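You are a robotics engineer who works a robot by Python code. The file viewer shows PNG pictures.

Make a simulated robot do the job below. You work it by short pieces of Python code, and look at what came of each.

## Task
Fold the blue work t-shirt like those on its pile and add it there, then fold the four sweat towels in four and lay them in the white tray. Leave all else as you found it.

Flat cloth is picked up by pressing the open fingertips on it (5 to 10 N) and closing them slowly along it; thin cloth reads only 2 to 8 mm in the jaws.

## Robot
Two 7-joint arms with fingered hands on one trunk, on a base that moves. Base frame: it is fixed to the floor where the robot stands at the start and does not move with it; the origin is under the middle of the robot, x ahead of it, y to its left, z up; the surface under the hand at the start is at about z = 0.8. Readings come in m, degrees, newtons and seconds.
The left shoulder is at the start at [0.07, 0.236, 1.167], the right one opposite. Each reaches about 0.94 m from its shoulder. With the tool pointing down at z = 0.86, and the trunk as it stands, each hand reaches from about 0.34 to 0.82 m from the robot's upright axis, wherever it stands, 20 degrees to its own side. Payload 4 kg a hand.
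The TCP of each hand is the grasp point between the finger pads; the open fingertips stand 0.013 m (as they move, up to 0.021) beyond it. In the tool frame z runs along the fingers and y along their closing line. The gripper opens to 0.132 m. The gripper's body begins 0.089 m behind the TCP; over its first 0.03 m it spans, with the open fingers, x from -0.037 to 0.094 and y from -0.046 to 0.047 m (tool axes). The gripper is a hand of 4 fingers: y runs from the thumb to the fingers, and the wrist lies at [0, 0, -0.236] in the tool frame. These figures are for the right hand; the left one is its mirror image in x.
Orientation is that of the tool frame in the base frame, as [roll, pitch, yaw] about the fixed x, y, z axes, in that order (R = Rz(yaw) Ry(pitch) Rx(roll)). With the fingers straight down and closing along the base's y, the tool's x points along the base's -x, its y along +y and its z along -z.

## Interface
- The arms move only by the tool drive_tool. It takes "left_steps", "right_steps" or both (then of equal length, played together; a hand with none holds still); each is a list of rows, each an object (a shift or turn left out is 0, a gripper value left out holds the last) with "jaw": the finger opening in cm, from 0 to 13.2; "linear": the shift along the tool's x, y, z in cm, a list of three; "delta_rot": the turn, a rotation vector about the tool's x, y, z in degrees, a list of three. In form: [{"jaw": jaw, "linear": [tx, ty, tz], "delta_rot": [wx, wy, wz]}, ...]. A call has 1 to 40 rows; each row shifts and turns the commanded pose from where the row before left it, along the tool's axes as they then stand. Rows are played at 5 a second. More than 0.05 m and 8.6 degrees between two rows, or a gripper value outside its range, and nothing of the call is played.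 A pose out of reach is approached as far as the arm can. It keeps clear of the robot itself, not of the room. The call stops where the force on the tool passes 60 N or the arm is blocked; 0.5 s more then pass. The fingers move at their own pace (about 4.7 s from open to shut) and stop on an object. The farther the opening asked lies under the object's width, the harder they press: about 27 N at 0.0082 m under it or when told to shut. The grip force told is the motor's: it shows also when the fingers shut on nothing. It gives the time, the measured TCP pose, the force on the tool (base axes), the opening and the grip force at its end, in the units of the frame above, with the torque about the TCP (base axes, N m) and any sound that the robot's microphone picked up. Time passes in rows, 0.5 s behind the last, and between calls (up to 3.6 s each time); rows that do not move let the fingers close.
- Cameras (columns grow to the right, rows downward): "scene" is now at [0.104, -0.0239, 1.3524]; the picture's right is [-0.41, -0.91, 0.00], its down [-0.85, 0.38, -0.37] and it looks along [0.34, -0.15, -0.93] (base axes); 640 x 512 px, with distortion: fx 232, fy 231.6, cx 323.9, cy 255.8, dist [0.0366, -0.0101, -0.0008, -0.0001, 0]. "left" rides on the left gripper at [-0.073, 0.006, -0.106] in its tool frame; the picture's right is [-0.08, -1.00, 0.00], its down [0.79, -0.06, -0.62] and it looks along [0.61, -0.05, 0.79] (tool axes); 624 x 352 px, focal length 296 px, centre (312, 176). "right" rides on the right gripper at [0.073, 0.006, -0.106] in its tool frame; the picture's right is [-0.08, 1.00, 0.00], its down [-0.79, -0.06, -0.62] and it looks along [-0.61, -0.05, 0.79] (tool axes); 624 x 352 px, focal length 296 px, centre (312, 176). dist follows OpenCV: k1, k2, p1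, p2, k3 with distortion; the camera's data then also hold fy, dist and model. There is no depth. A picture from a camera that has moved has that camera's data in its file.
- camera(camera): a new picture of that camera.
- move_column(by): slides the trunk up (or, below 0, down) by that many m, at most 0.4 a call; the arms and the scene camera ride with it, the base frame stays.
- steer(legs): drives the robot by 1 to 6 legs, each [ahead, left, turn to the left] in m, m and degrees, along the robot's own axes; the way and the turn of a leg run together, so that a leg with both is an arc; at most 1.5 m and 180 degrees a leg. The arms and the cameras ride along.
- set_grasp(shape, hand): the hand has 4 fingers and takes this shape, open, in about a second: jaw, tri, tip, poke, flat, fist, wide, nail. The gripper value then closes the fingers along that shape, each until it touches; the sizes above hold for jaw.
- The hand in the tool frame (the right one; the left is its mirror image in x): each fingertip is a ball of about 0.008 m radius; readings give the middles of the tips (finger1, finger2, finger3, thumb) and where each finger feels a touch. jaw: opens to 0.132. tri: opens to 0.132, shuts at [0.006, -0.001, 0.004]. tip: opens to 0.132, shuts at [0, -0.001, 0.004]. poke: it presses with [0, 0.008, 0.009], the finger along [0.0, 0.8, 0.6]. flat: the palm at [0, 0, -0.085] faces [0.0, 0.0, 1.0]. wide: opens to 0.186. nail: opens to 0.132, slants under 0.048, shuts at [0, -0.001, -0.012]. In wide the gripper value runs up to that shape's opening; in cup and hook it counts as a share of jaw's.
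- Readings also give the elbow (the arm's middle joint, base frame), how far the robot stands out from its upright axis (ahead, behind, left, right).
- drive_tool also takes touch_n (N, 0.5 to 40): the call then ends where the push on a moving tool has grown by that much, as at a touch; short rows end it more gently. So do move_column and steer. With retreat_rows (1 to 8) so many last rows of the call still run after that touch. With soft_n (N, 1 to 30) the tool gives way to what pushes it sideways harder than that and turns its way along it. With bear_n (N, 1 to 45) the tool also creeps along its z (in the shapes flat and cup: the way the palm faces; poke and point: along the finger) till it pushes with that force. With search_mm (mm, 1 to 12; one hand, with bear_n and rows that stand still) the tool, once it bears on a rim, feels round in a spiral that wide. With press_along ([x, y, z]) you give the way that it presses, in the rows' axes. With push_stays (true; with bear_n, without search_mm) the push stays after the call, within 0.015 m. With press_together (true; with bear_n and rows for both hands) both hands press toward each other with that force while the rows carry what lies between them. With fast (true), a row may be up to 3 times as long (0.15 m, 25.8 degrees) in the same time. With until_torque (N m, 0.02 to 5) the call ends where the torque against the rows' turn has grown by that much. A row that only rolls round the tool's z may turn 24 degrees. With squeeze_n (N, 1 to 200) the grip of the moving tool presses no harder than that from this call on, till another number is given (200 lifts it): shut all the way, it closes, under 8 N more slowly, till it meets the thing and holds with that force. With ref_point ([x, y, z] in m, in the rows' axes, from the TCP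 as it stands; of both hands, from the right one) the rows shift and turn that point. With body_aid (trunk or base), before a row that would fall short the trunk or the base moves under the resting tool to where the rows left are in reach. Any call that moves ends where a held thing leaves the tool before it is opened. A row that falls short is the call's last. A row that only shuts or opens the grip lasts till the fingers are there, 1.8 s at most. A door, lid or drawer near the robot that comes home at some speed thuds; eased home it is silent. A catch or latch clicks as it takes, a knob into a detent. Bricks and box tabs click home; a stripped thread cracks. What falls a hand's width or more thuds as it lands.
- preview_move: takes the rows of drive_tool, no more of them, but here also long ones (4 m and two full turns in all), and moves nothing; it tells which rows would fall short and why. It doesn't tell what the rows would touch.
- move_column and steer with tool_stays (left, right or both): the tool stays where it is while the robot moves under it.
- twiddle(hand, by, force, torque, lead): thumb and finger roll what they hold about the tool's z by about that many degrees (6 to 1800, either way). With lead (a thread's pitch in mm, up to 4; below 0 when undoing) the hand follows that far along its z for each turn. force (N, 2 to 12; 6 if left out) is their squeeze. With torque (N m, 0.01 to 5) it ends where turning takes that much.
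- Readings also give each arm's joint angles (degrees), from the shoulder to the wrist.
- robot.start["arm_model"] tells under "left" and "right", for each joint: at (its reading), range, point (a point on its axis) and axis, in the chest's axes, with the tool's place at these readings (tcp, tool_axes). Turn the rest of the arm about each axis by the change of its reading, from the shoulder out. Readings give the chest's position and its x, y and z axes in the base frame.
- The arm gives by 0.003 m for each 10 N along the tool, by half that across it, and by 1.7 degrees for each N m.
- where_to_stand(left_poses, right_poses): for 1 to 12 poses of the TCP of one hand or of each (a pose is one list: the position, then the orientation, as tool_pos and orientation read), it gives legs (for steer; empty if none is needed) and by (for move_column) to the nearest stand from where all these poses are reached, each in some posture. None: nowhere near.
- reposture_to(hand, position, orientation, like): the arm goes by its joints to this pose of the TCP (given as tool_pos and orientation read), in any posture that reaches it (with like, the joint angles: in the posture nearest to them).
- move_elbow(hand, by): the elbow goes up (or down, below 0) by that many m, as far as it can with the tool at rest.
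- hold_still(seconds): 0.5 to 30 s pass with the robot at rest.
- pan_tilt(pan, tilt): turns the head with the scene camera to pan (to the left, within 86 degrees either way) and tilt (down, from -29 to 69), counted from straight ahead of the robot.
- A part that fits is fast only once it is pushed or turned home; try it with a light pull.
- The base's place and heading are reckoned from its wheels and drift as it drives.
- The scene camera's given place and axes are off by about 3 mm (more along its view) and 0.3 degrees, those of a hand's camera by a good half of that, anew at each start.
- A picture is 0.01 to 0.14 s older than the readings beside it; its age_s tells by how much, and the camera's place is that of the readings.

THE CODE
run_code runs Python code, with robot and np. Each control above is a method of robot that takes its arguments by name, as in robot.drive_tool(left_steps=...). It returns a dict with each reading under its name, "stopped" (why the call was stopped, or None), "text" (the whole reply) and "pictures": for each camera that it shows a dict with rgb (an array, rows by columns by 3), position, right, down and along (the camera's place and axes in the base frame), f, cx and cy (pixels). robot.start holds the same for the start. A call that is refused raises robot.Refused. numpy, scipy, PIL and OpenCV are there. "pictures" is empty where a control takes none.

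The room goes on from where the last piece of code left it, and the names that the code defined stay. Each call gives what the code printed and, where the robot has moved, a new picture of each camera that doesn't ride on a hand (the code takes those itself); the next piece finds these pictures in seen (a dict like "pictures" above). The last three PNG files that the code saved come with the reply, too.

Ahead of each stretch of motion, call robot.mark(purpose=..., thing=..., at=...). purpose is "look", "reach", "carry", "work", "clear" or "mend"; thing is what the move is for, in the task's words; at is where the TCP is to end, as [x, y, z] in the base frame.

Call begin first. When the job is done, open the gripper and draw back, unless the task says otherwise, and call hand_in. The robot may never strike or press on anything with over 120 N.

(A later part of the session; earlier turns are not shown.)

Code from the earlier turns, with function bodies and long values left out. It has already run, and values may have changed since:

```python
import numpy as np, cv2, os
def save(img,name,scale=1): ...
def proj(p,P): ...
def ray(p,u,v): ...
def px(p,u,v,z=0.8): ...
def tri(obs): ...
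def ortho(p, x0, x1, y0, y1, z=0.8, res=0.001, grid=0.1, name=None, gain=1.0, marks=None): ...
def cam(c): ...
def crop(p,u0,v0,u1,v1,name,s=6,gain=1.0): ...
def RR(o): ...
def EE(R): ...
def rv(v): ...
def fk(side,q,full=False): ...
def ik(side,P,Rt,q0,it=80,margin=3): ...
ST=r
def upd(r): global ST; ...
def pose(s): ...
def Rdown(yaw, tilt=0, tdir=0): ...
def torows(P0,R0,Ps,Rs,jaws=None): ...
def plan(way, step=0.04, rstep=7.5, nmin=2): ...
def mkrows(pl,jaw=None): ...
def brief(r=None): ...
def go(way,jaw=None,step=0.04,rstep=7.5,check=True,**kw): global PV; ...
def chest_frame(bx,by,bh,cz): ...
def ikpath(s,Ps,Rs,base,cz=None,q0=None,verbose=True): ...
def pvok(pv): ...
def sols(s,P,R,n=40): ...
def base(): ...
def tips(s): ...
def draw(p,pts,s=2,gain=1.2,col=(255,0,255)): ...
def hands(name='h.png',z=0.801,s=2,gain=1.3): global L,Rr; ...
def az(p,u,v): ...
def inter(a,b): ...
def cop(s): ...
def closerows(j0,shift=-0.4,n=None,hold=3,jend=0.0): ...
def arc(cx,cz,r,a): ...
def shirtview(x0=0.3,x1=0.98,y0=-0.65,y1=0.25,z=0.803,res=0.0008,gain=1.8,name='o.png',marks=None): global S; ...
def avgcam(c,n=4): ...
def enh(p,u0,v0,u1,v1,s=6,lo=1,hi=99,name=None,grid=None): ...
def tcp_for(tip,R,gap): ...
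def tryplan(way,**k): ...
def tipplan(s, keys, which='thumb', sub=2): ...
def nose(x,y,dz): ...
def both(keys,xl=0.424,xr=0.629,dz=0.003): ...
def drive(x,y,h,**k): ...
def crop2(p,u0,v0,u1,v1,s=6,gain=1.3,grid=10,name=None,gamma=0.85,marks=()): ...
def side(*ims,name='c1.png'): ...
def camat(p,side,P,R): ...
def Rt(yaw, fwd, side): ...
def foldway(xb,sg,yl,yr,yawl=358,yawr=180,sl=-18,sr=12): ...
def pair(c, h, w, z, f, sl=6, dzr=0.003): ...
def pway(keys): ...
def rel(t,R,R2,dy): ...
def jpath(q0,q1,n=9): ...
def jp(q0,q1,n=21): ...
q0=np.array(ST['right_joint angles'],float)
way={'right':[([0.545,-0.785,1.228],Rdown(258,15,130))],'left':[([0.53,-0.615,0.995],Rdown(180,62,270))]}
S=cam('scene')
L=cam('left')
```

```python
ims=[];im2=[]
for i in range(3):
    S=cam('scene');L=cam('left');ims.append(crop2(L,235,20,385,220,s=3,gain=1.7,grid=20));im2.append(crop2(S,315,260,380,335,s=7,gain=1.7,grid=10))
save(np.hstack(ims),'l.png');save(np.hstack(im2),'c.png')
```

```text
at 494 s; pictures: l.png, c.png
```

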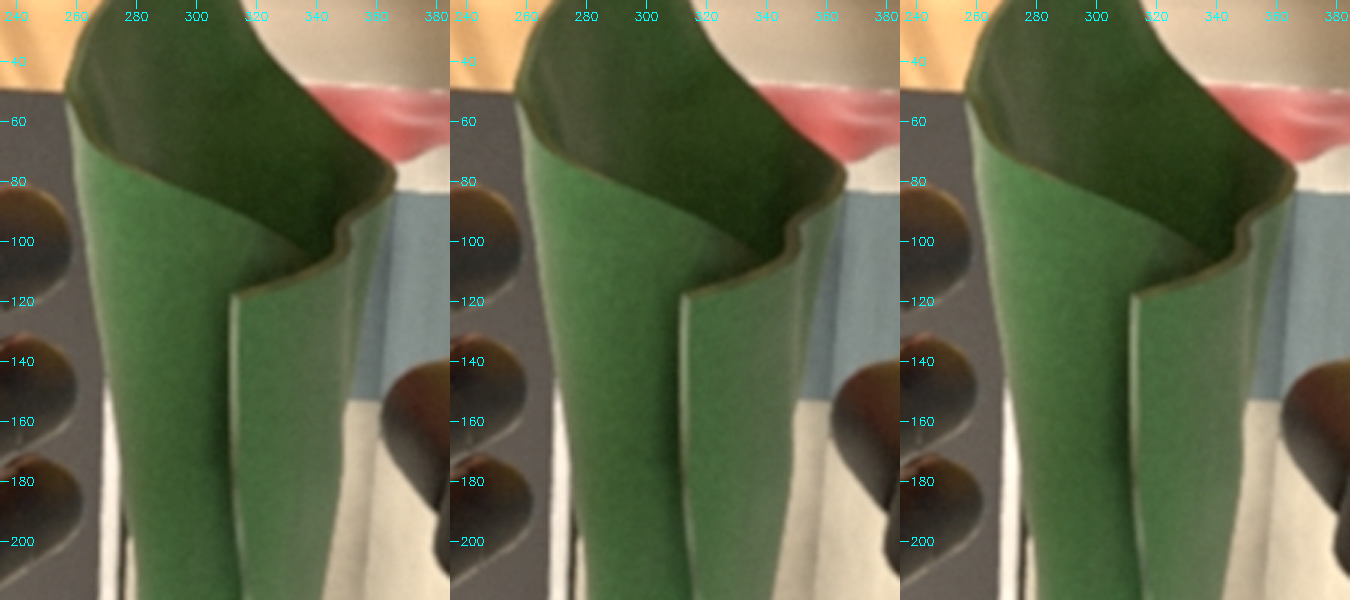

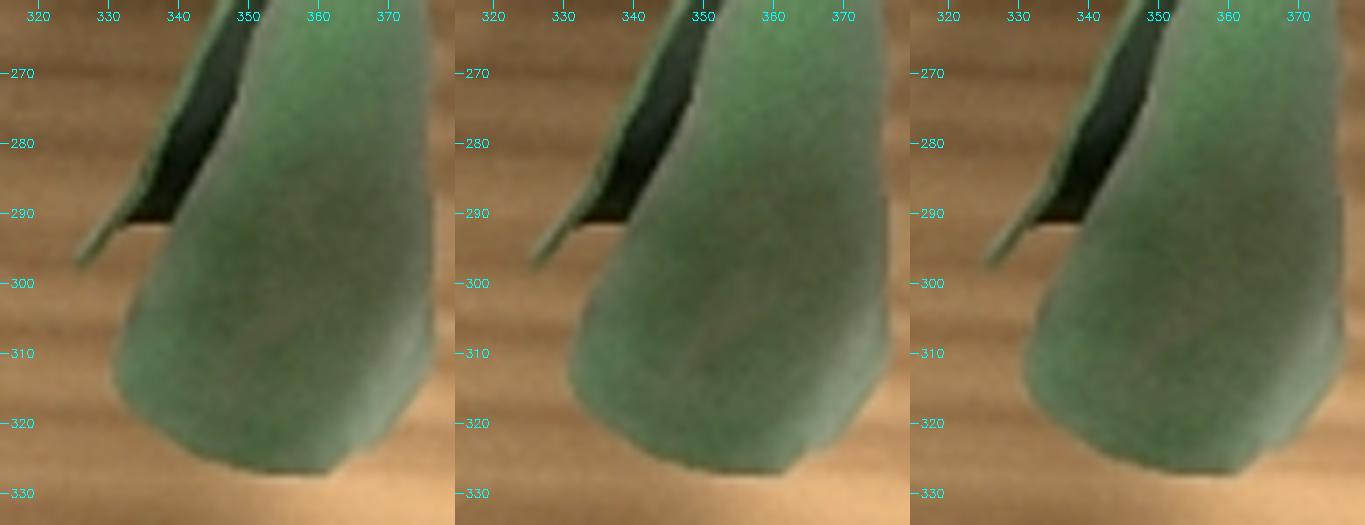

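```python
print(tips('left'),proj(S,tips('left')))
ov=(1.0,1.5)
for a,b_ in [((325.3,297.5),(312.5,118.5)),((332,291),(346,105)),((334,286),(311.5,150)),((340,274),(313,195)),((331,312),(268,69)),((339,291),(325,97))]:
    print(tri([(S,a[0]+ov[0],a[1]+ov[1]),(L,*b_)]))
for h in (290,305,320):
    ikpath('left',[[0.50,-0.675,1.0],[0.545,-0.72,0.985]],[Rdown(h-90,60,h)]*2,base())
```

```text
[[ 0.49985203 -0.60968673  0.97008784]
 [ 0.49943273 -0.62035109  0.99035298]
 [ 0.50011488 -0.63136936  1.01065747]
 [ 0.5627211  -0.61858159  0.9918056 ]] [[289.40019746 312.76025683]
 [292.73921228 309.46288415]
 [296.4467069  305.551163  ]
 [294.01040865 286.98639145]]
(array([ 0.53450131, -0.70415909,  0.97497176]), [array([0. , 0.5]), array([1.7, 1.1])])
(array([ 0.56062959, -0.72293696,  0.96265829]), [array([0.1, 0.5]), array([1.6, 1.1])])
(array([ 0.54323993, -0.72704255,  1.00375039]), [array([0.3, 3.7]), array([9.7, 6.5])])
(array([ 0.5495105, -0.7415326,  1.0464713]), [array([0.9, 4.8]), array([10.6,  7.9])])
(array([ 0.50372023, -0.71842987,  0.9428837 ]), [array([-0.3,  2.2]), array([6.9, 4. ])])
(array([ 0.55257656, -0.74214106,  0.96009545]), [array([0.1, 3.6]), array([9.7, 6.5])])
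left [ 0.5   -0.675  1.   ] [ 48.  68. -86. 138. -14. -14. -34.] 0.0
left [ 0.545 -0.72   0.985] [ 50.  56. -85. 129. -17. -16. -31.] 0.0001
left [ 0.5   -0.675  1.   ] [  85.   53. -144.  141.   30.  -31.  -36.] 0.0139
left [ 0.545 -0.72   0.985] [  86.   42. -138.  135.   26.  -37.  -24.] 0.0
left [ 0.5   -0.675  1.   ] [  68.   38. -144.  141.   71.  -47.  -61.] 0.026
left [ 0.545 -0.72   0.985] [  78.   32. -141.  136.   56.  -57.  -40.] 0.0
at 494 s; pictures: none, as the robot has not moved
```

```python
brief()
```

```text
t 490.3 stopped: None base [0.1264, -0.7008, 0.0] chest z 1.3238
  left [0.5301, -0.6151, 0.9934] [-179.6, -62.0, -90.1] F [-0.2, 0.7, 0.1] gap 0.0438 grip 0.1 q [57.0, 68.2, -83.9, 119.9, -28.9, 21.4, -42.6]
  right [0.5452, -0.7852, 1.2274] [-170.4, 11.6, -11.3] F [-0.1, 0.1, -0.1] gap 0.005 grip 10.0 q [-48.2, 146.5, 74.2, 112.3, -72.1, 46.1, -83.8]
  * left joints allow a turn about the tool's z of [130.0, -220.0]
  * right joints allow a turn about the tool's z of [250.0, -80.0]
  * stops so far 1
at 494 s; pictures: none, as the robot has not moved
```

```python
S=avgcam('scene');L=avgcam('left');Rr=avgcam('right')
C=np.array([0.5345,-0.704,0.975])
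save(draw(S,[C],2,1.3),'s.png')
save(np.vstack([draw(L,[C,[0.555,-0.725,0.983]],2,1.3),draw(Rr,[C],2,1.3)]),'h.png')
```

```text
at 494 s; pictures: s.png, h.png
```

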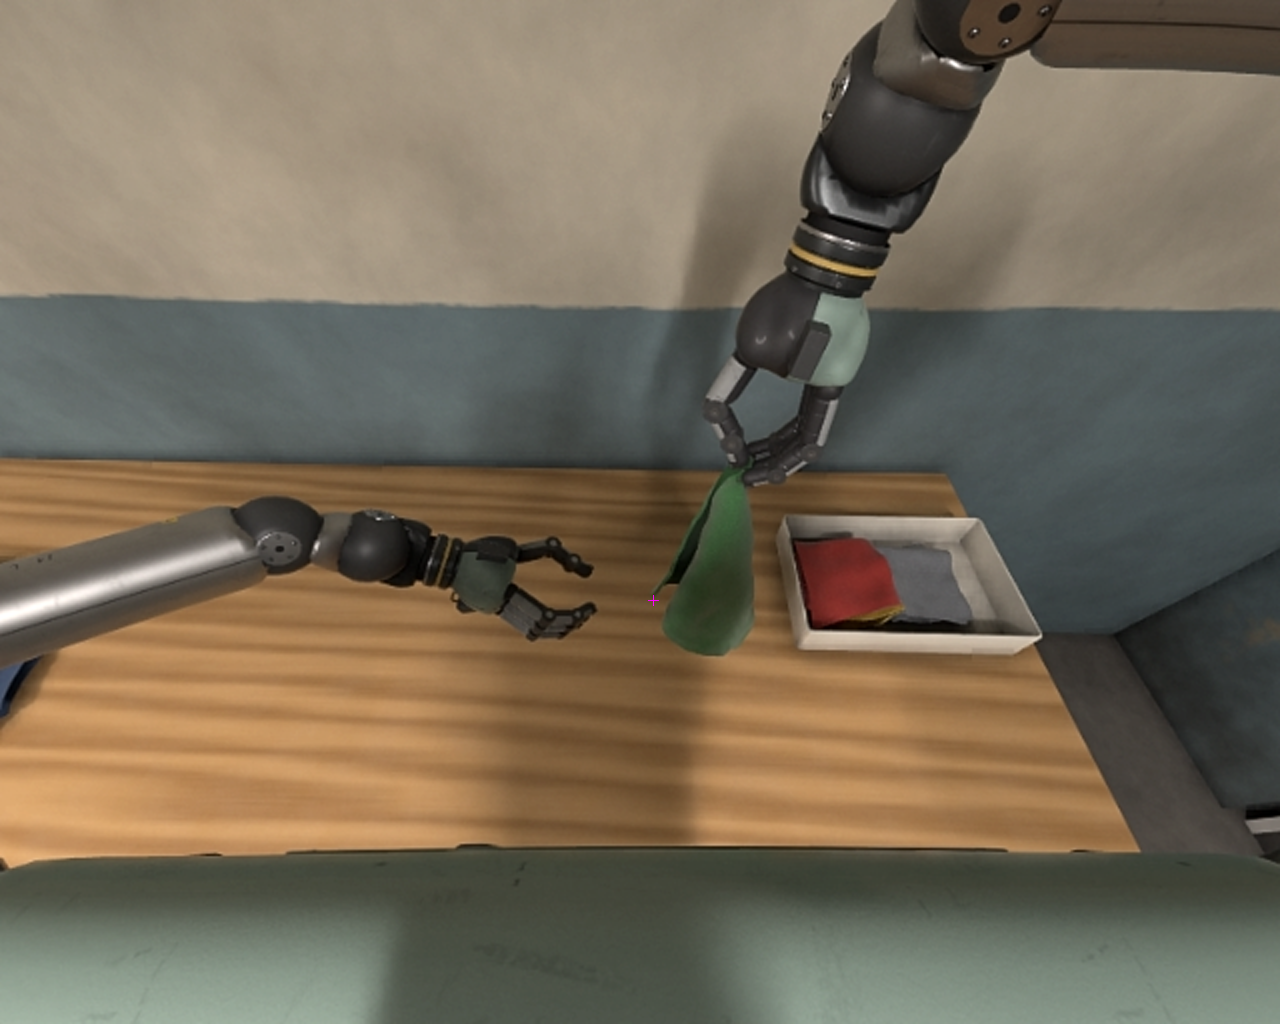

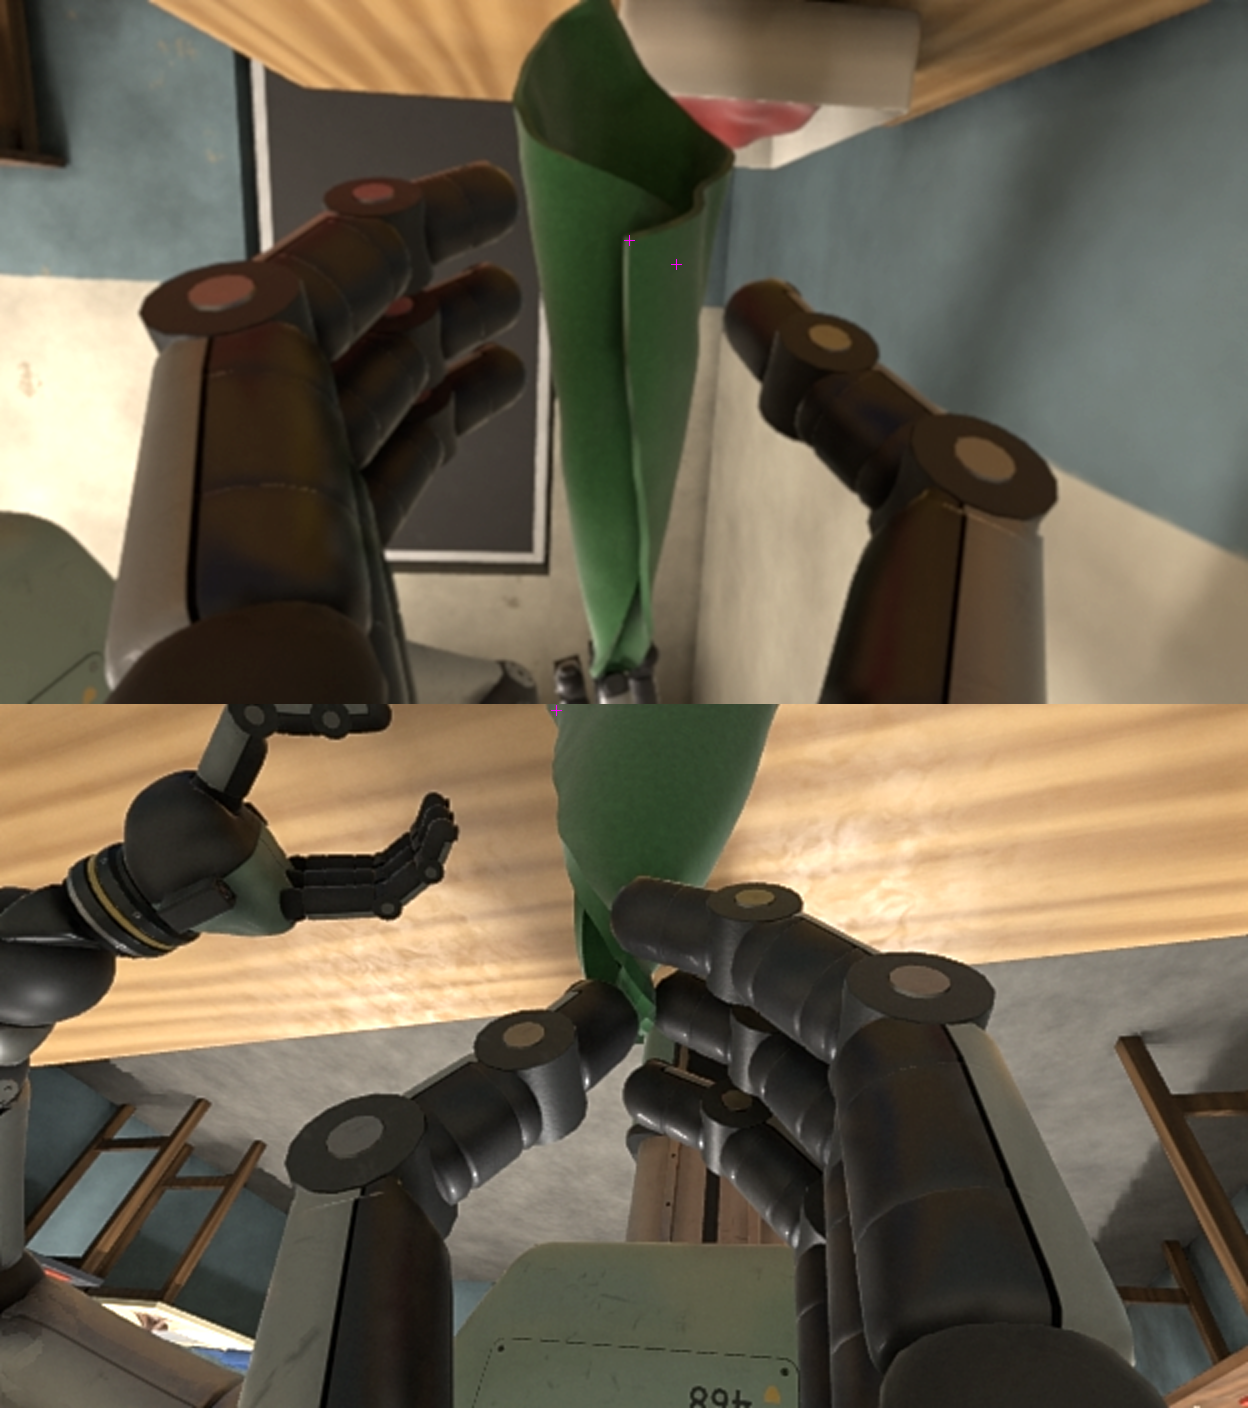

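```python
Rg=Rdown(205,60,295)
keys=[((0.503,-0.672,0.988),4.0,Rdown(194,61,284)),((0.524,-0.711,0.982),3.6,Rdown(203,60,293)),((0.547,-0.735,0.979),3.4,Rg)]
rows=tipplan('left',keys,'fingers',sub=3)
pv=robot.preview_move(left_steps=rows);print(pv['text'][:400])
if pvok(pv):
    robot.mark(purpose='reach',thing='green towel corner',at=list(map(float,tcp_for(keys[-1][0],Rg,3.4))))
    upd(robot.drive_tool(left_steps=rows));brief()
    S=cam('scene');L=cam('left');Rr=cam('right')
    t=tips('left');print(t)
    crop2(S,270,220,400,345,s=7,name='s.png',marks=t)
    save(draw(L,list(t),2,1.5),'h.png')
```

```text
every row is in reach
left fingertips at the last pose, as now bent (base frame): [[0.537, -0.728, 0.959], [0.541, -0.738, 0.979], [0.547, -0.748, 0.999], [0.598, -0.71, 0.98]]
t 496.6 stopped: None base [0.1265, -0.7008, 0.0] chest z 1.3222
  left [0.5678, -0.7202, 0.9813] [179.8, -60.0, -65.4] F [-0.1, 1.1, 0.1] gap 0.0338 grip 0.0 q [50.8, 53.5, -84.6, 126.7, -15.3, -19.3, -28.9]
  right [0.5451, -0.7853, 1.2274] [-170.4, 11.6, -11.3] F [0.0, -0.1, 0.3] gap 0.005 grip 10.0 q [-48.1, 146.5, 74.2, 112.2, -72.1, 46.3, -83.8]
  * left joints allow a turn about the tool's z of [150.0, -210.0]
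  * stops so far 1
[[ 0.54188029 -0.72440848  0.95841578]
 [ 0.54726067 -0.73519937  0.9792863 ]
 [ 0.55132484 -0.74527403  0.99888614]
 [ 0.5938209  -0.71269139  0.97944965]]
at 497 s; pictures: scene, s.png, h.png
```

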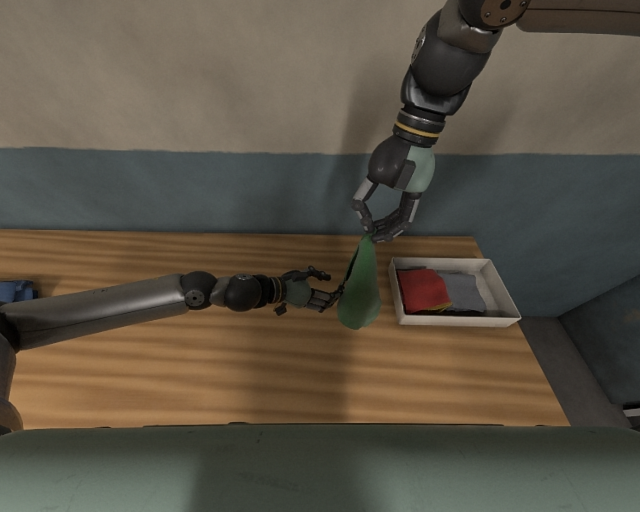

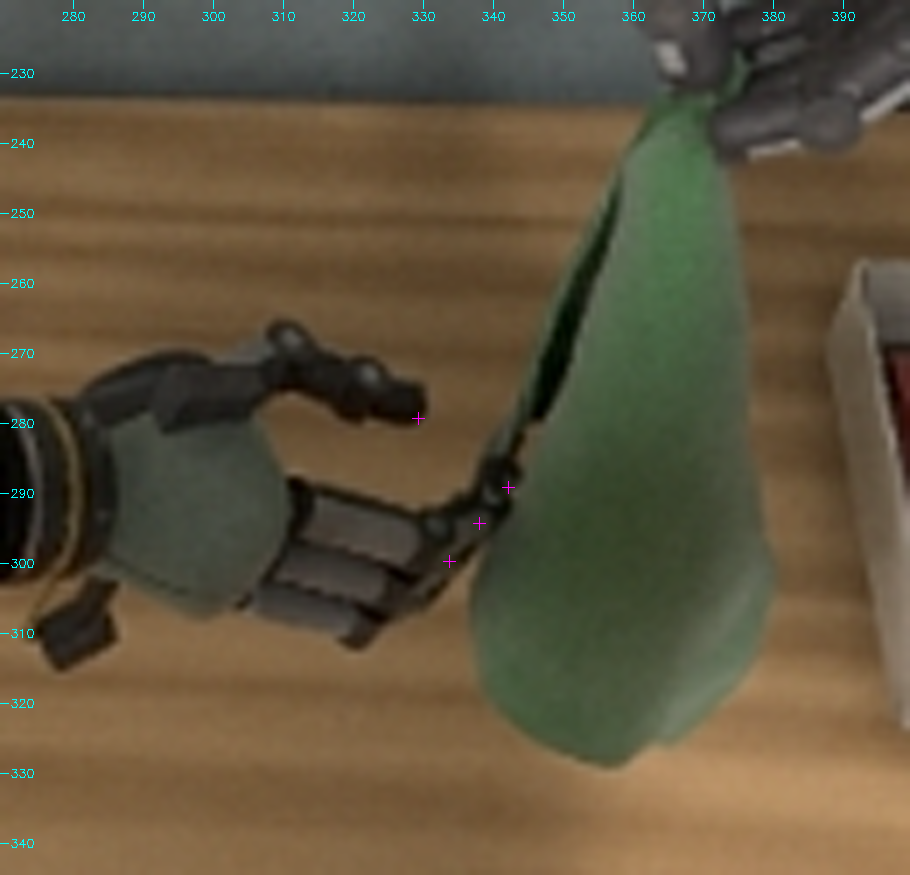

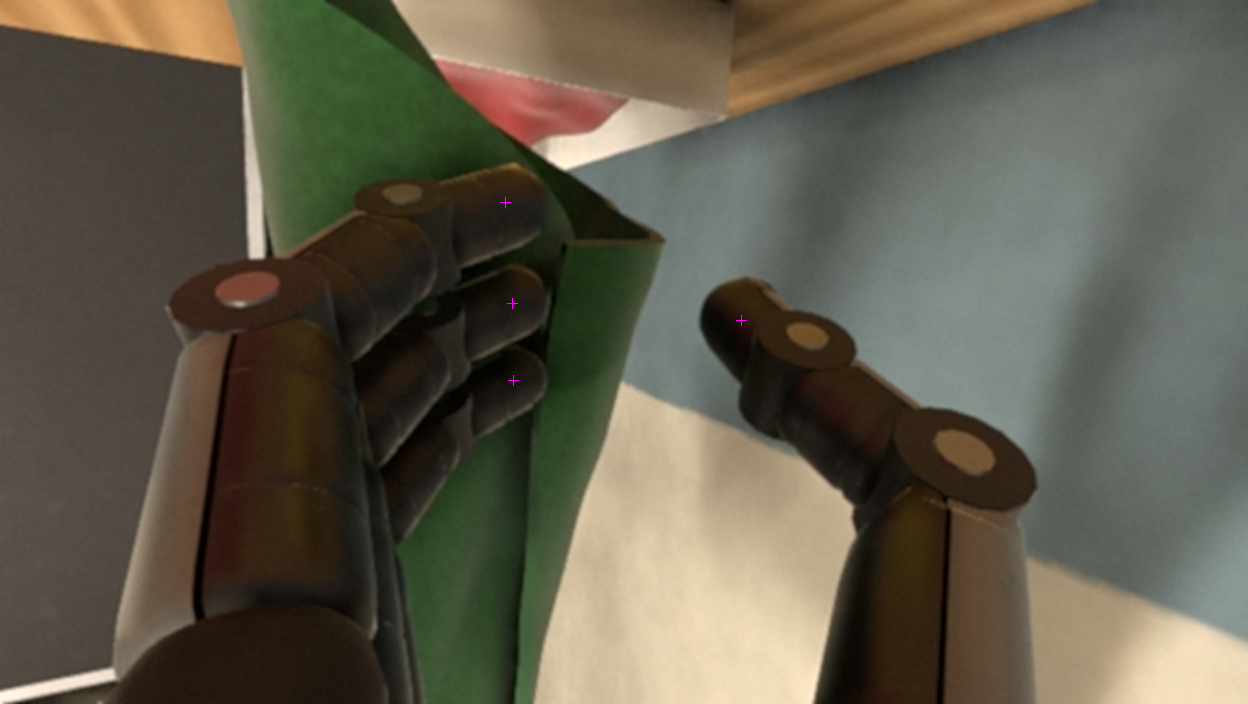

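```python
S=avgcam('scene');L=avgcam('left');Rr=avgcam('right')
t=tips('left')
crop2(S,315,255,375,315,s=14,name='s.png',marks=t,gain=1.8,grid=5)
crop2(L,200,60,400,260,s=5,name='l.png',marks=t,gain=2.0)
crop2(Rr,160,0,400,150,s=5,name='r.png',marks=t,gain=1.6)
```

```text
at 498 s; pictures: s.png, l.png, r.png
```

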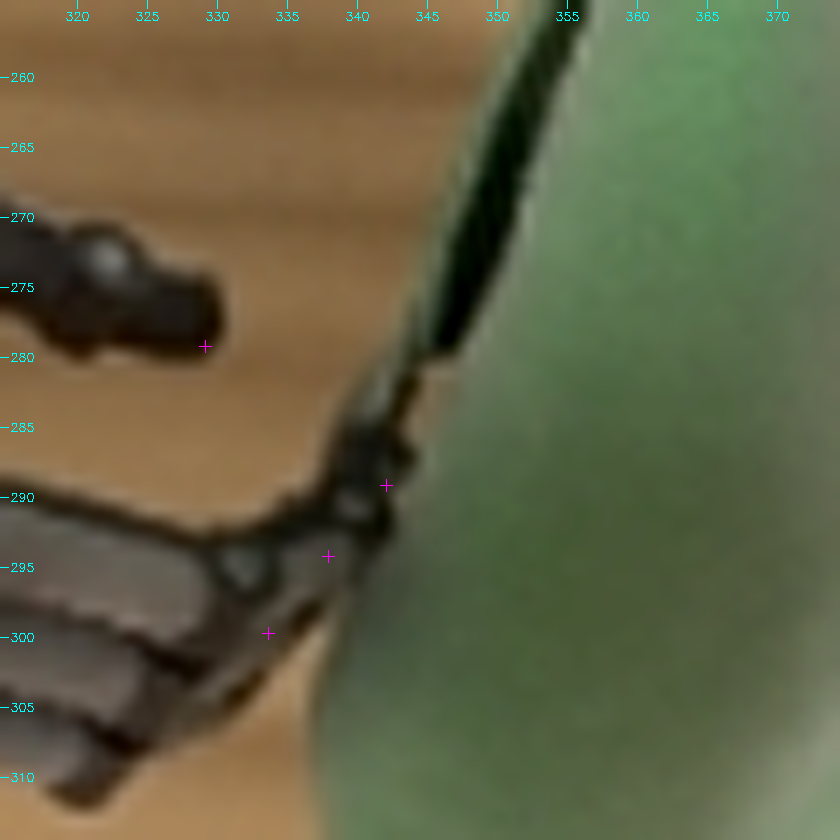

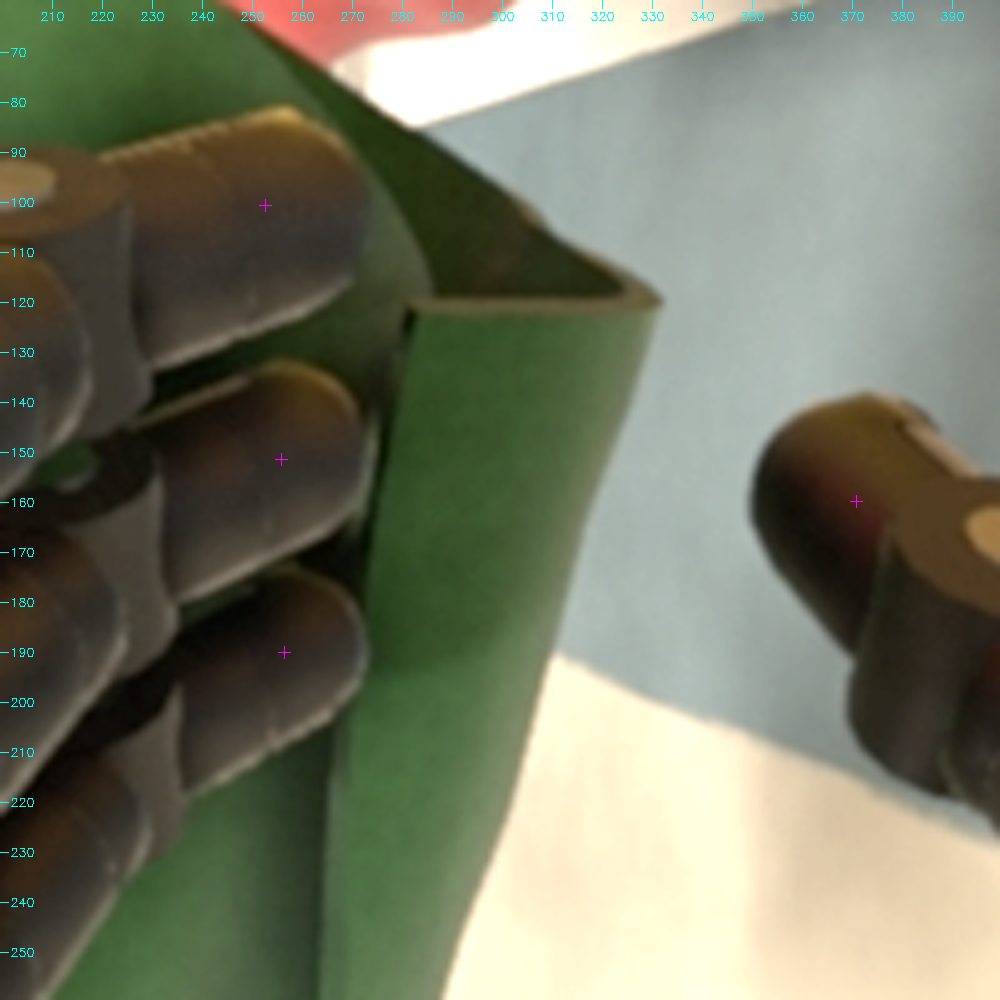

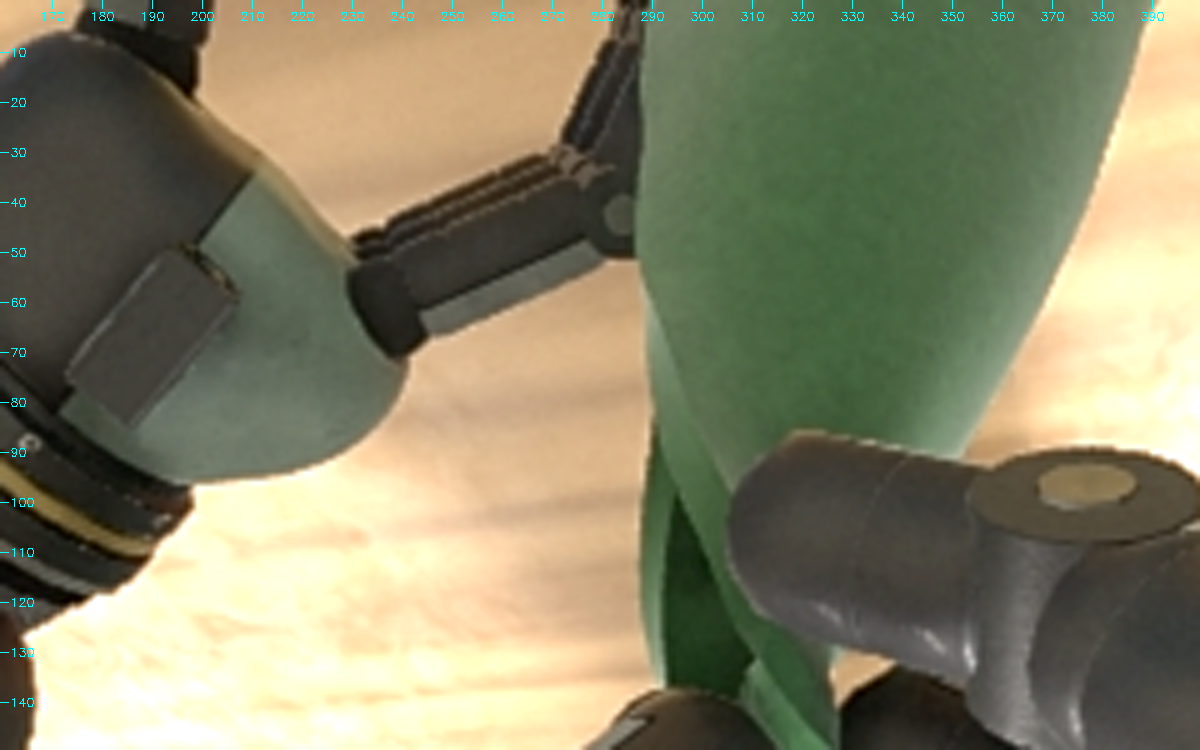

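```python
PR=tips('right')[[1,3]].mean(0);print(PR,np.linalg.norm(C-PR))
P0,R0=pose('left')
for nm,(u,v) in dict(corner=(282,120),curl=(332,120),e150=(277,150),e190=(271,190),e230=(265,230),c190=(310,190),inner=(286,115)).items():
    d=ray(L,u,v);print(nm)
    for t_ in (0.11,0.12,0.13,0.14,0.15,0.16,0.17,0.18):
        X=L['position']+t_*d;print('   ',t_,np.round(X,3),'tool',np.round(R0.T@(X-P0),3),'scene',np.round(proj(S,X)-[1.4,1.5],1),'dist',round(np.linalg.norm(X-PR),3))
print(ST['left_fingertips'],[ (k,v) for k,v in ST.items() if 'touch' in k])
```

```text
[ 0.54362953 -0.78726733  1.22324791] 0.2619996637598885
corner
    0.11 [ 0.549 -0.708  0.966] tool [-0.023  0.013 -0.008] scene [326.4 294.7] dist 0.269
    0.12 [ 0.552 -0.718  0.965] tool [-0.018  0.013  0.001] scene [329.8 293.6] dist 0.267
    0.13 [ 0.556 -0.727  0.965] tool [-0.014  0.014  0.009] scene [333.2 292.5] dist 0.266
    0.14 [ 0.559 -0.736  0.964] tool [-0.009  0.014  0.018] scene [336.6 291.4] dist 0.264
    0.15 [ 0.563 -0.746  0.964] tool [-0.004  0.015  0.027] scene [339.9 290.3] dist 0.263
    0.16 [ 0.566 -0.755  0.964] tool [0.    0.016 0.036] scene [343.3 289.3] dist 0.263
    0.17 [ 0.57  -0.765  0.963] tool [0.005 0.016 0.045] scene [346.6 288.2] dist 0.262
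    0.18 [ 0.574 -0.774  0.963] tool [0.01  0.017 0.054] scene [349.8 287.2] dist 0.263
curl
    0.11 [ 0.565 -0.701  0.964] tool [-0.024 -0.006 -0.008] scene [323.4 289.6] dist 0.274
    0.12 [ 0.57  -0.709  0.964] tool [-0.02  -0.007  0.001] scene [326.5 288.1] dist 0.272
    0.13 [ 0.575 -0.718  0.963] tool [-0.015 -0.008  0.01 ] scene [329.6 286.6] dist 0.271
    0.14 [ 0.58  -0.726  0.963] tool [-0.011 -0.009  0.019] scene [332.7 285.1] dist 0.27
    0.15 [ 0.585 -0.735  0.962] tool [-0.006 -0.01   0.027] scene [335.7 283.6] dist 0.269
    0.16 [ 0.59  -0.744  0.962] tool [-0.002 -0.011  0.036] scene [338.7 282.2] dist 0.269
    0.17 [ 0.595 -0.752  0.961] tool [ 0.003 -0.012  0.045] scene [341.6 280.8] dist 0.269
    0.18 [ 0.6   -0.761  0.961] tool [ 0.007 -0.013  0.054] scene [344.5 279.3] dist 0.27
e150
    0.11 [ 0.547 -0.709  0.977] tool [-0.013  0.014 -0.014] scene [326.6 293.1] dist 0.259
    0.12 [ 0.551 -0.718  0.977] tool [-0.008  0.015 -0.006] scene [330.1 291.9] dist 0.256
    0.13 [ 0.554 -0.728  0.978] tool [-0.003  0.015  0.003] scene [333.6 290.6] dist 0.253
    0.14 [ 0.558 -0.737  0.978] tool [0.003 0.016 0.011] scene [337.  289.4] dist 0.25
    0.15 [ 0.561 -0.746  0.979] tool [0.008 0.017 0.019] scene [340.5 288.1] dist 0.248
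    0.16 [ 0.565 -0.756  0.98 ] tool [0.014 0.017 0.028] scene [343.9 286.9] dist 0.247
    0.17 [ 0.568 -0.765  0.98 ] tool [0.019 0.018 0.036] scene [347.3 285.7] dist 0.245
    0.18 [ 0.572 -0.774  0.981] tool [0.025 0.019 0.044] scene [350.7 284.5] dist 0.245
e190
    0.11 [ 0.546 -0.708  0.991] tool [-0.002  0.015 -0.023] scene [326.2 291.1] dist 0.245
    0.12 [ 0.549 -0.717  0.993] tool [ 0.005  0.016 -0.015] scene [329.7 289.6] dist 0.241
    0.13 [ 0.552 -0.726  0.995] tool [ 0.011  0.017 -0.008] scene [333.3 288.1] dist 0.236
    0.14 [ 0.555 -0.735  0.997] tool [ 0.018  0.018 -0.   ] scene [336.8 286.7] dist 0.232
    0.15 [ 0.559 -0.745  0.999] tool [0.024 0.018 0.007] scene [340.3 285.2] dist 0.229
    0.16 [ 0.562 -0.754  1.001] tool [0.031 0.019 0.015] scene [343.8 283.7] dist 0.226
    0.17 [ 0.565 -0.763  1.003] tool [0.038 0.02  0.022] scene [347.4 282.3] dist 0.223
    0.18 [ 0.568 -0.772  1.005] tool [0.044 0.021 0.03 ] scene [350.9 280.8] dist 0.22
e230
    0.11 [ 0.543 -0.705  1.005] tool [ 0.009  0.016 -0.033] scene [325.1 289.3] dist 0.233
    0.12 [ 0.546 -0.714  1.009] tool [ 0.016  0.017 -0.027] scene [328.6 287.6] dist 0.227
    0.13 [ 0.549 -0.722  1.012] tool [ 0.023  0.018 -0.02 ] scene [332.1 285.9] dist 0.221
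    0.14 [ 0.552 -0.731  1.015] tool [ 0.031  0.019 -0.014] scene [335.7 284.2] dist 0.216
    0.15 [ 0.555 -0.74   1.018] tool [ 0.038  0.02  -0.007] scene [339.2 282.6] dist 0.211
    0.16 [ 0.558 -0.749  1.021] tool [ 0.046  0.021 -0.   ] scene [342.8 280.9] dist 0.206
    0.17 [ 0.561 -0.758  1.024] tool [0.053 0.022 0.006] scene [346.3 279.2] dist 0.202
    0.18 [ 0.564 -0.767  1.028] tool [0.061 0.023 0.013] scene [349.9 277.5] dist 0.198
c190
    0.11 [ 0.559 -0.702  0.99 ] tool [-0.002  0.001 -0.022] scene [324.  286.8] dist 0.248
    0.12 [ 0.563 -0.711  0.992] tool [ 0.004  0.    -0.015] scene [327.3 285. ] dist 0.244
    0.13 [ 0.568 -0.72   0.994] tool [ 0.011 -0.    -0.007] scene [330.6 283.1] dist 0.24
    0.14 [ 0.572 -0.728  0.996] tool [ 0.017 -0.001  0.001] scene [333.9 281.3] dist 0.237
    0.15 [ 0.577 -0.737  0.998] tool [ 0.024 -0.001  0.008] scene [337.1 279.5] dist 0.233
    0.16 [ 0.581 -0.746  1.   ] tool [ 0.03  -0.002  0.016] scene [340.4 277.7] dist 0.23
    0.17 [ 0.586 -0.755  1.002] tool [ 0.037 -0.002  0.023] scene [343.6 275.9] dist 0.228
    0.18 [ 0.59  -0.763  1.003] tool [ 0.043 -0.002  0.031] scene [346.8 274.2] dist 0.226
inner
    0.11 [ 0.55  -0.708  0.964] tool [-0.025  0.011 -0.007] scene [326.1 294.6] dist 0.271
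    0.12 [ 0.554 -0.717  0.963] tool [-0.02   0.012  0.002] scene [329.5 293.5] dist 0.27
    0.13 [ 0.557 -0.726  0.963] tool [-0.016  0.012  0.011] scene [332.9 292.4] dist 0.268
    0.14 [ 0.561 -0.736  0.962] tool [-0.011  0.013  0.019] scene [336.3 291.3] dist 0.267
    0.15 [ 0.565 -0.745  0.961] tool [-0.007  0.013  0.028] scene [339.6 290.3] dist 0.266
    0.16 [ 0.568 -0.754  0.961] tool [-0.002  0.014  0.037] scene [342.8 289.2] dist 0.266
    0.17 [ 0.572 -0.764  0.96 ] tool [0.002 0.014 0.046] scene [346.1 288.1] dist 0.266
    0.18 [ 0.576 -0.773  0.96 ] tool [0.007 0.015 0.055] scene [349.3 287.1] dist 0.266
[[-0.0233, 0.0253, 0.0055], [0.0008, 0.0249, 0.0055], [0.0232, 0.0254, 0.0051], [0.0004, -0.0268, 0.0043]] []
at 498 s; pictures: none, as the robot has not moved
```

```python
keys=[((0.533,-0.733,0.977),4.0,Rg),((0.520,-0.727,0.976),4.6,Rg)]
rows=tipplan('left',keys,'fingers',sub=3)
pv=robot.preview_move(left_steps=rows);print(pv['text'][:100])
if pvok(pv):
    robot.mark(purpose='mend',thing='green towel corner',at=list(map(float,tcp_for(keys[-1][0],Rg,4.6))))
    upd(robot.drive_tool(left_steps=rows));brief()
    S=cam('scene');L=cam('left')
    t=tips('left');print(t)
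    crop2(S,290,240,390,335,s=9,name='s.png',marks=t,gain=1.7)
    crop2(L,150,20,420,260,s=4,name='l.png',marks=t,gain=2.0)
```

```text
every row is in reach
left fingertips at the last pose, as now bent (base frame): [[0.52, -0.715, 0.
t 499.4 stopped: None base [0.1265, -0.7008, 0.0] chest z 1.3222
  left [0.5452, -0.7103, 0.9789] [179.7, -59.9, -64.7] F [0.0, 0.8, 0.0] gap 0.0444 grip 0.0 q [48.3, 56.3, -85.2, 130.2, -12.9, -20.8, -31.2]
  right [0.5449, -0.7852, 1.2274] [-170.4, 11.6, -11.3] F [-0.2, -0.1, 0.1] gap 0.005 grip 10.8 q [-48.1, 146.6, 74.2, 112.2, -72.1, 46.3, -83.8]
  * left joints allow a turn about the tool's z of [140.0, -210.0]
  * stops so far 1
[[ 0.51397663 -0.71708067  0.95661203]
 [ 0.51924199 -0.727759    0.97594954]
 [ 0.52399766 -0.73781602  0.99573893]
 [ 0.57571899 -0.69979709  0.97730621]]
at 500 s; pictures: scene, s.png, l.png
```

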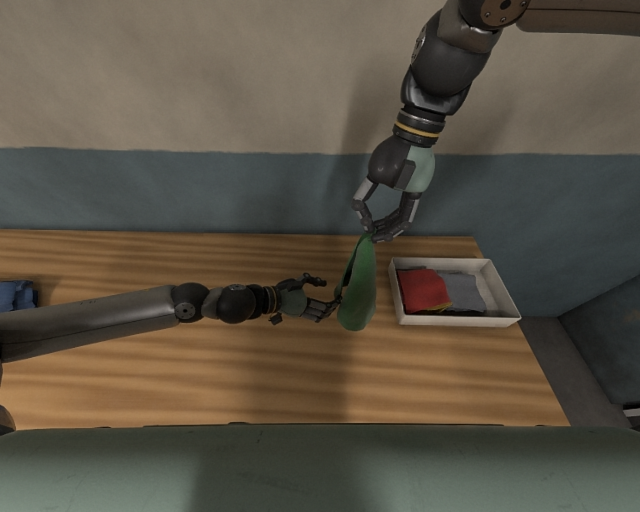

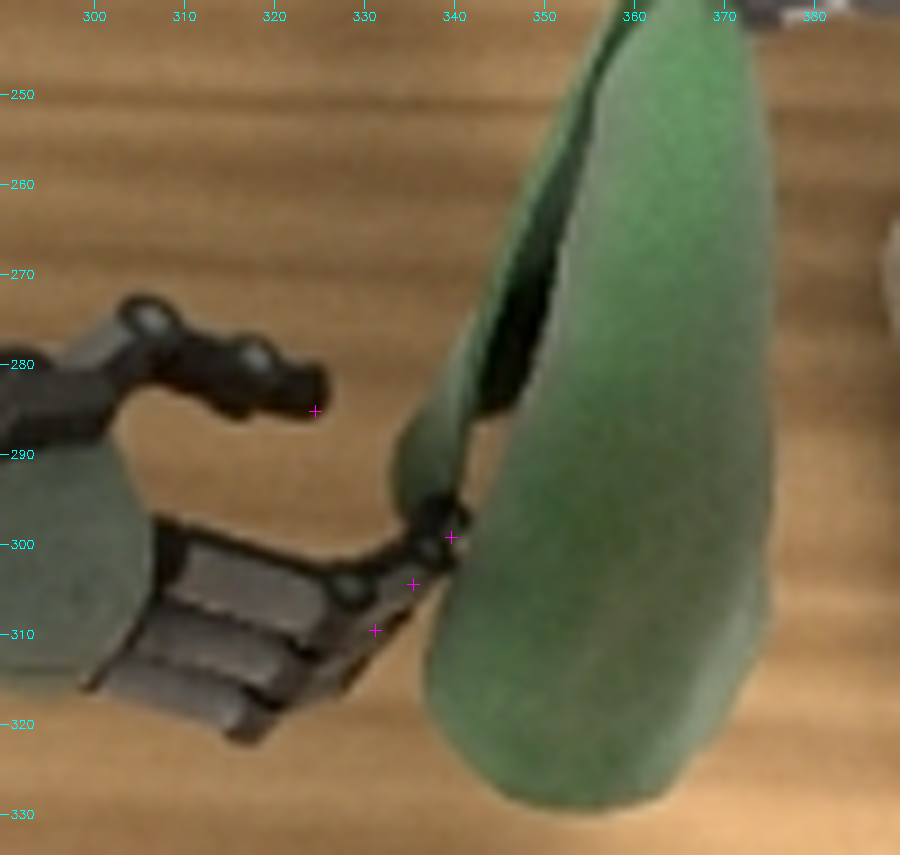

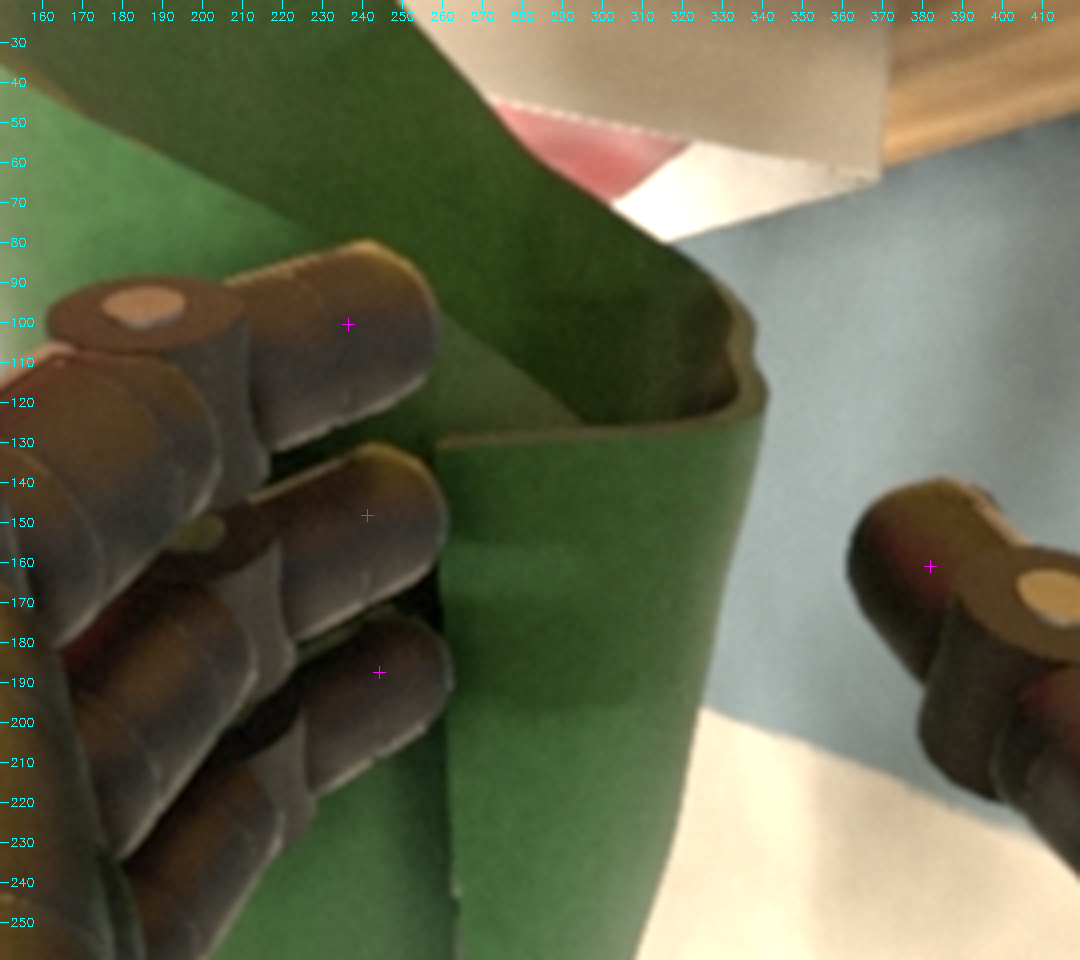

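```python
keys=[((0.503,-0.724,0.976),5.2,Rg)]
rows=tipplan('left',keys,'fingers',sub=3)
pv=robot.preview_move(left_steps=rows);print(pv['text'][:100])
if pvok(pv):
    robot.mark(purpose='mend',thing='green towel corner',at=list(map(float,tcp_for(keys[-1][0],Rg,5.2))))
    upd(robot.drive_tool(left_steps=rows));brief()
    S=cam('scene');L=cam('left')
    t=tips('left');print(t)
    crop2(S,290,240,390,335,s=9,name='s.png',marks=t,gain=1.7)
    crop2(L,150,20,420,260,s=4,name='l.png',marks=t,gain=2.0)
```

```text
every row is in reach
left fingertips at the last pose, as now bent (base frame): [[0.502, -0.713, 0
t 500.9 stopped: None base [0.1265, -0.7008, 0.0] chest z 1.3222
  left [0.533, -0.7056, 0.9783] [-179.5, -60.1, -65.0] F [0.0, 1.1, 0.0] gap 0.0506 grip 0.0 q [46.4, 57.8, -85.6, 132.3, -10.8, -22.1, -33.4]
  right [0.545, -0.7853, 1.2274] [-170.4, 11.6, -11.3] F [-0.2, -0.2, 0.1] gap 0.005 grip 10.2 q [-48.1, 146.6, 74.2, 112.2, -72.1, 46.3, -83.8]
  * left joints allow a turn about the tool's z of [140.0, -210.0]
  * stops so far 1
[[ 0.50031469 -0.71324795  0.95572591]
 [ 0.50498981 -0.72398154  0.97587346]
 [ 0.50934578 -0.73380856  0.99576353]
 [ 0.56638729 -0.6935888   0.97609992]]
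at 501 s; pictures: scene, s.png, l.png
```

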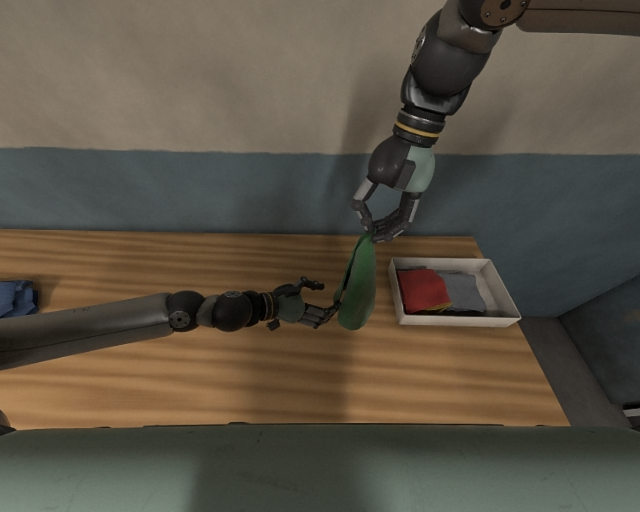

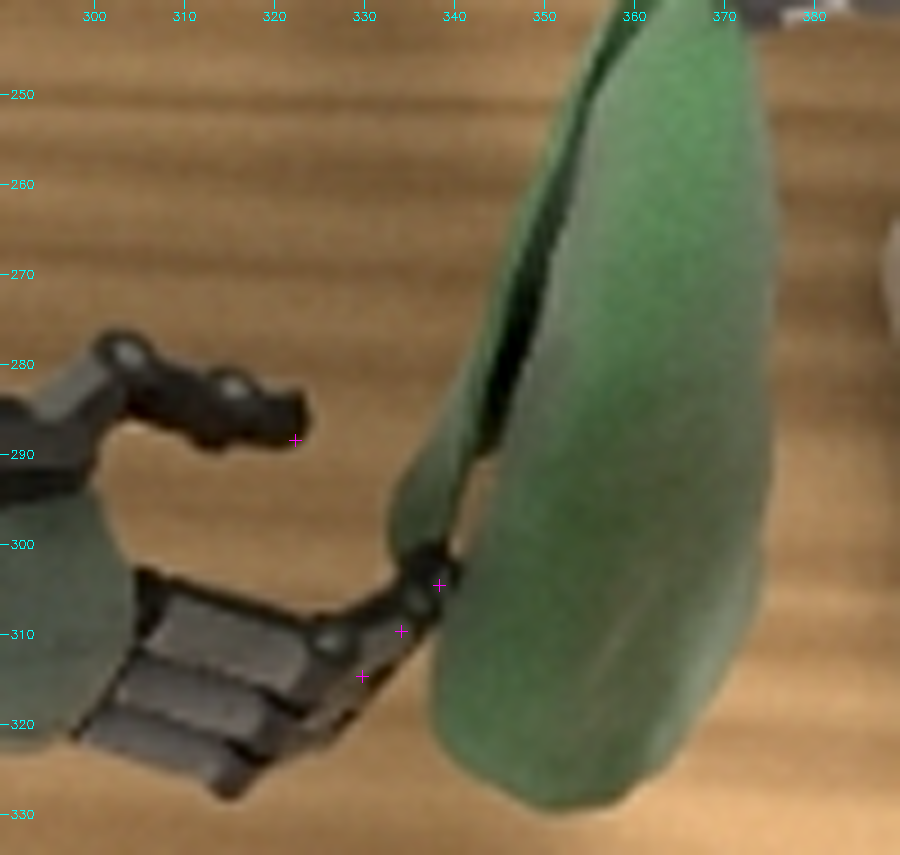

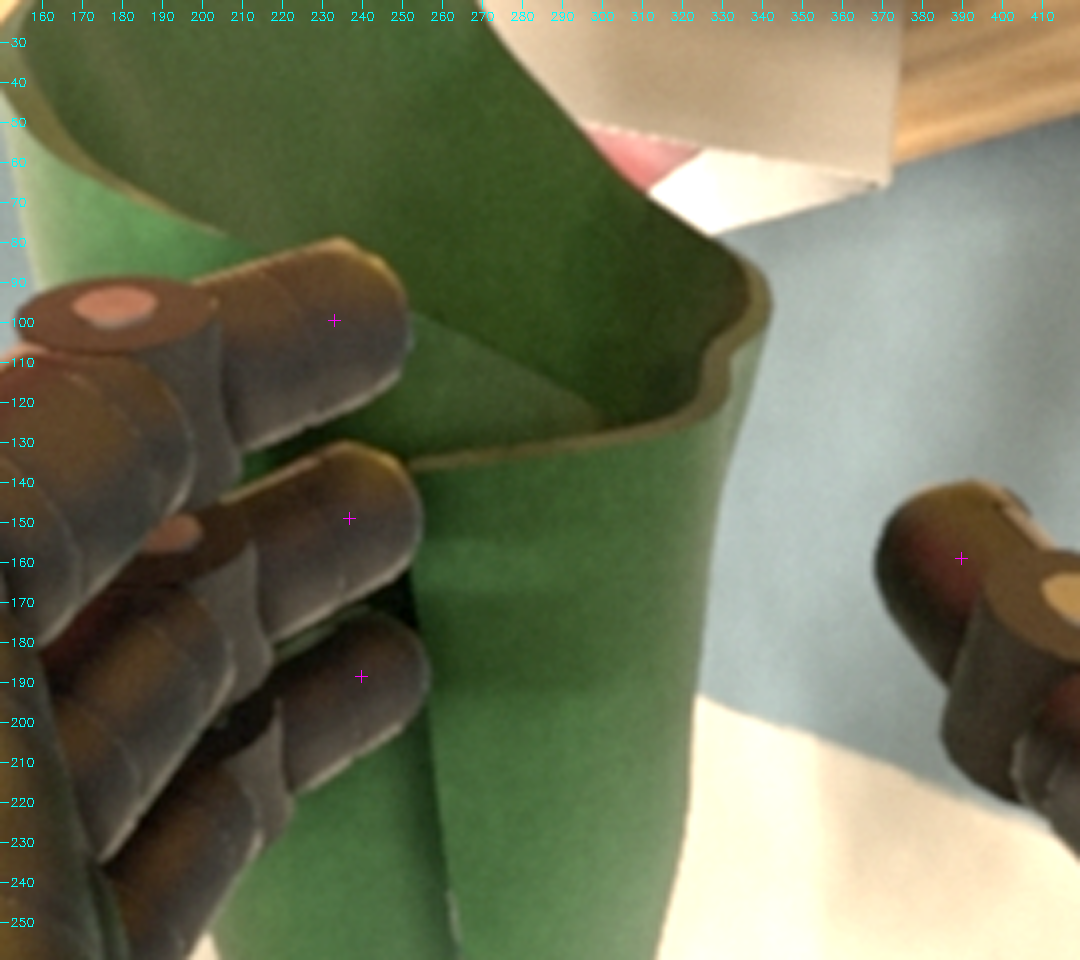

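```python
keys=[((0.503,-0.700,0.975),5.0,Rg),((0.500,-0.668,0.972),4.6,Rg)]
rows=tipplan('left',keys,'fingers',sub=3)
pv=robot.preview_move(left_steps=rows);print(pv['text'][:100])
if pvok(pv):
    robot.mark(purpose='mend',thing='green towel corner',at=list(map(float,tcp_for(keys[-1][0],Rg,4.6))))
    upd(robot.drive_tool(left_steps=rows));brief()
    S=cam('scene');L=cam('left')
    t=tips('left');print(t)
    crop2(S,290,240,390,335,s=9,name='s.png',marks=t,gain=1.7)
    crop2(L,150,20,420,260,s=4,name='l.png',marks=t,gain=2.0)
```

```text
every row is in reach
left fingertips at the last pose, as now bent (base frame): [[0.492, -0.659, 0
t 503.4 stopped: None base [0.1264, -0.7008, 0.0] chest z 1.3222
  left [0.5259, -0.651, 0.9749] [-179.7, -60.1, -65.3] F [-0.1, 1.0, 0.1] gap 0.0452 grip 0.2 q [44.7, 67.8, -85.1, 133.5, -9.6, -13.2, -35.9]
  right [0.5452, -0.7853, 1.2273] [-170.4, 11.6, -11.3] F [-0.2, -0.2, 0.2] gap 0.005 grip 9.7 q [-48.1, 146.6, 74.2, 112.2, -72.1, 46.3, -83.8]
  * left joints allow a turn about the tool's z of [130.0, -210.0]
  * stops so far 1
[[ 0.49460639 -0.65827444  0.95208766]
 [ 0.50014701 -0.66864294  0.9721018 ]
 [ 0.50470902 -0.67904383  0.99244952]
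 [ 0.55668924 -0.64035743  0.97317703]]
at 504 s; pictures: scene, s.png, l.png
```

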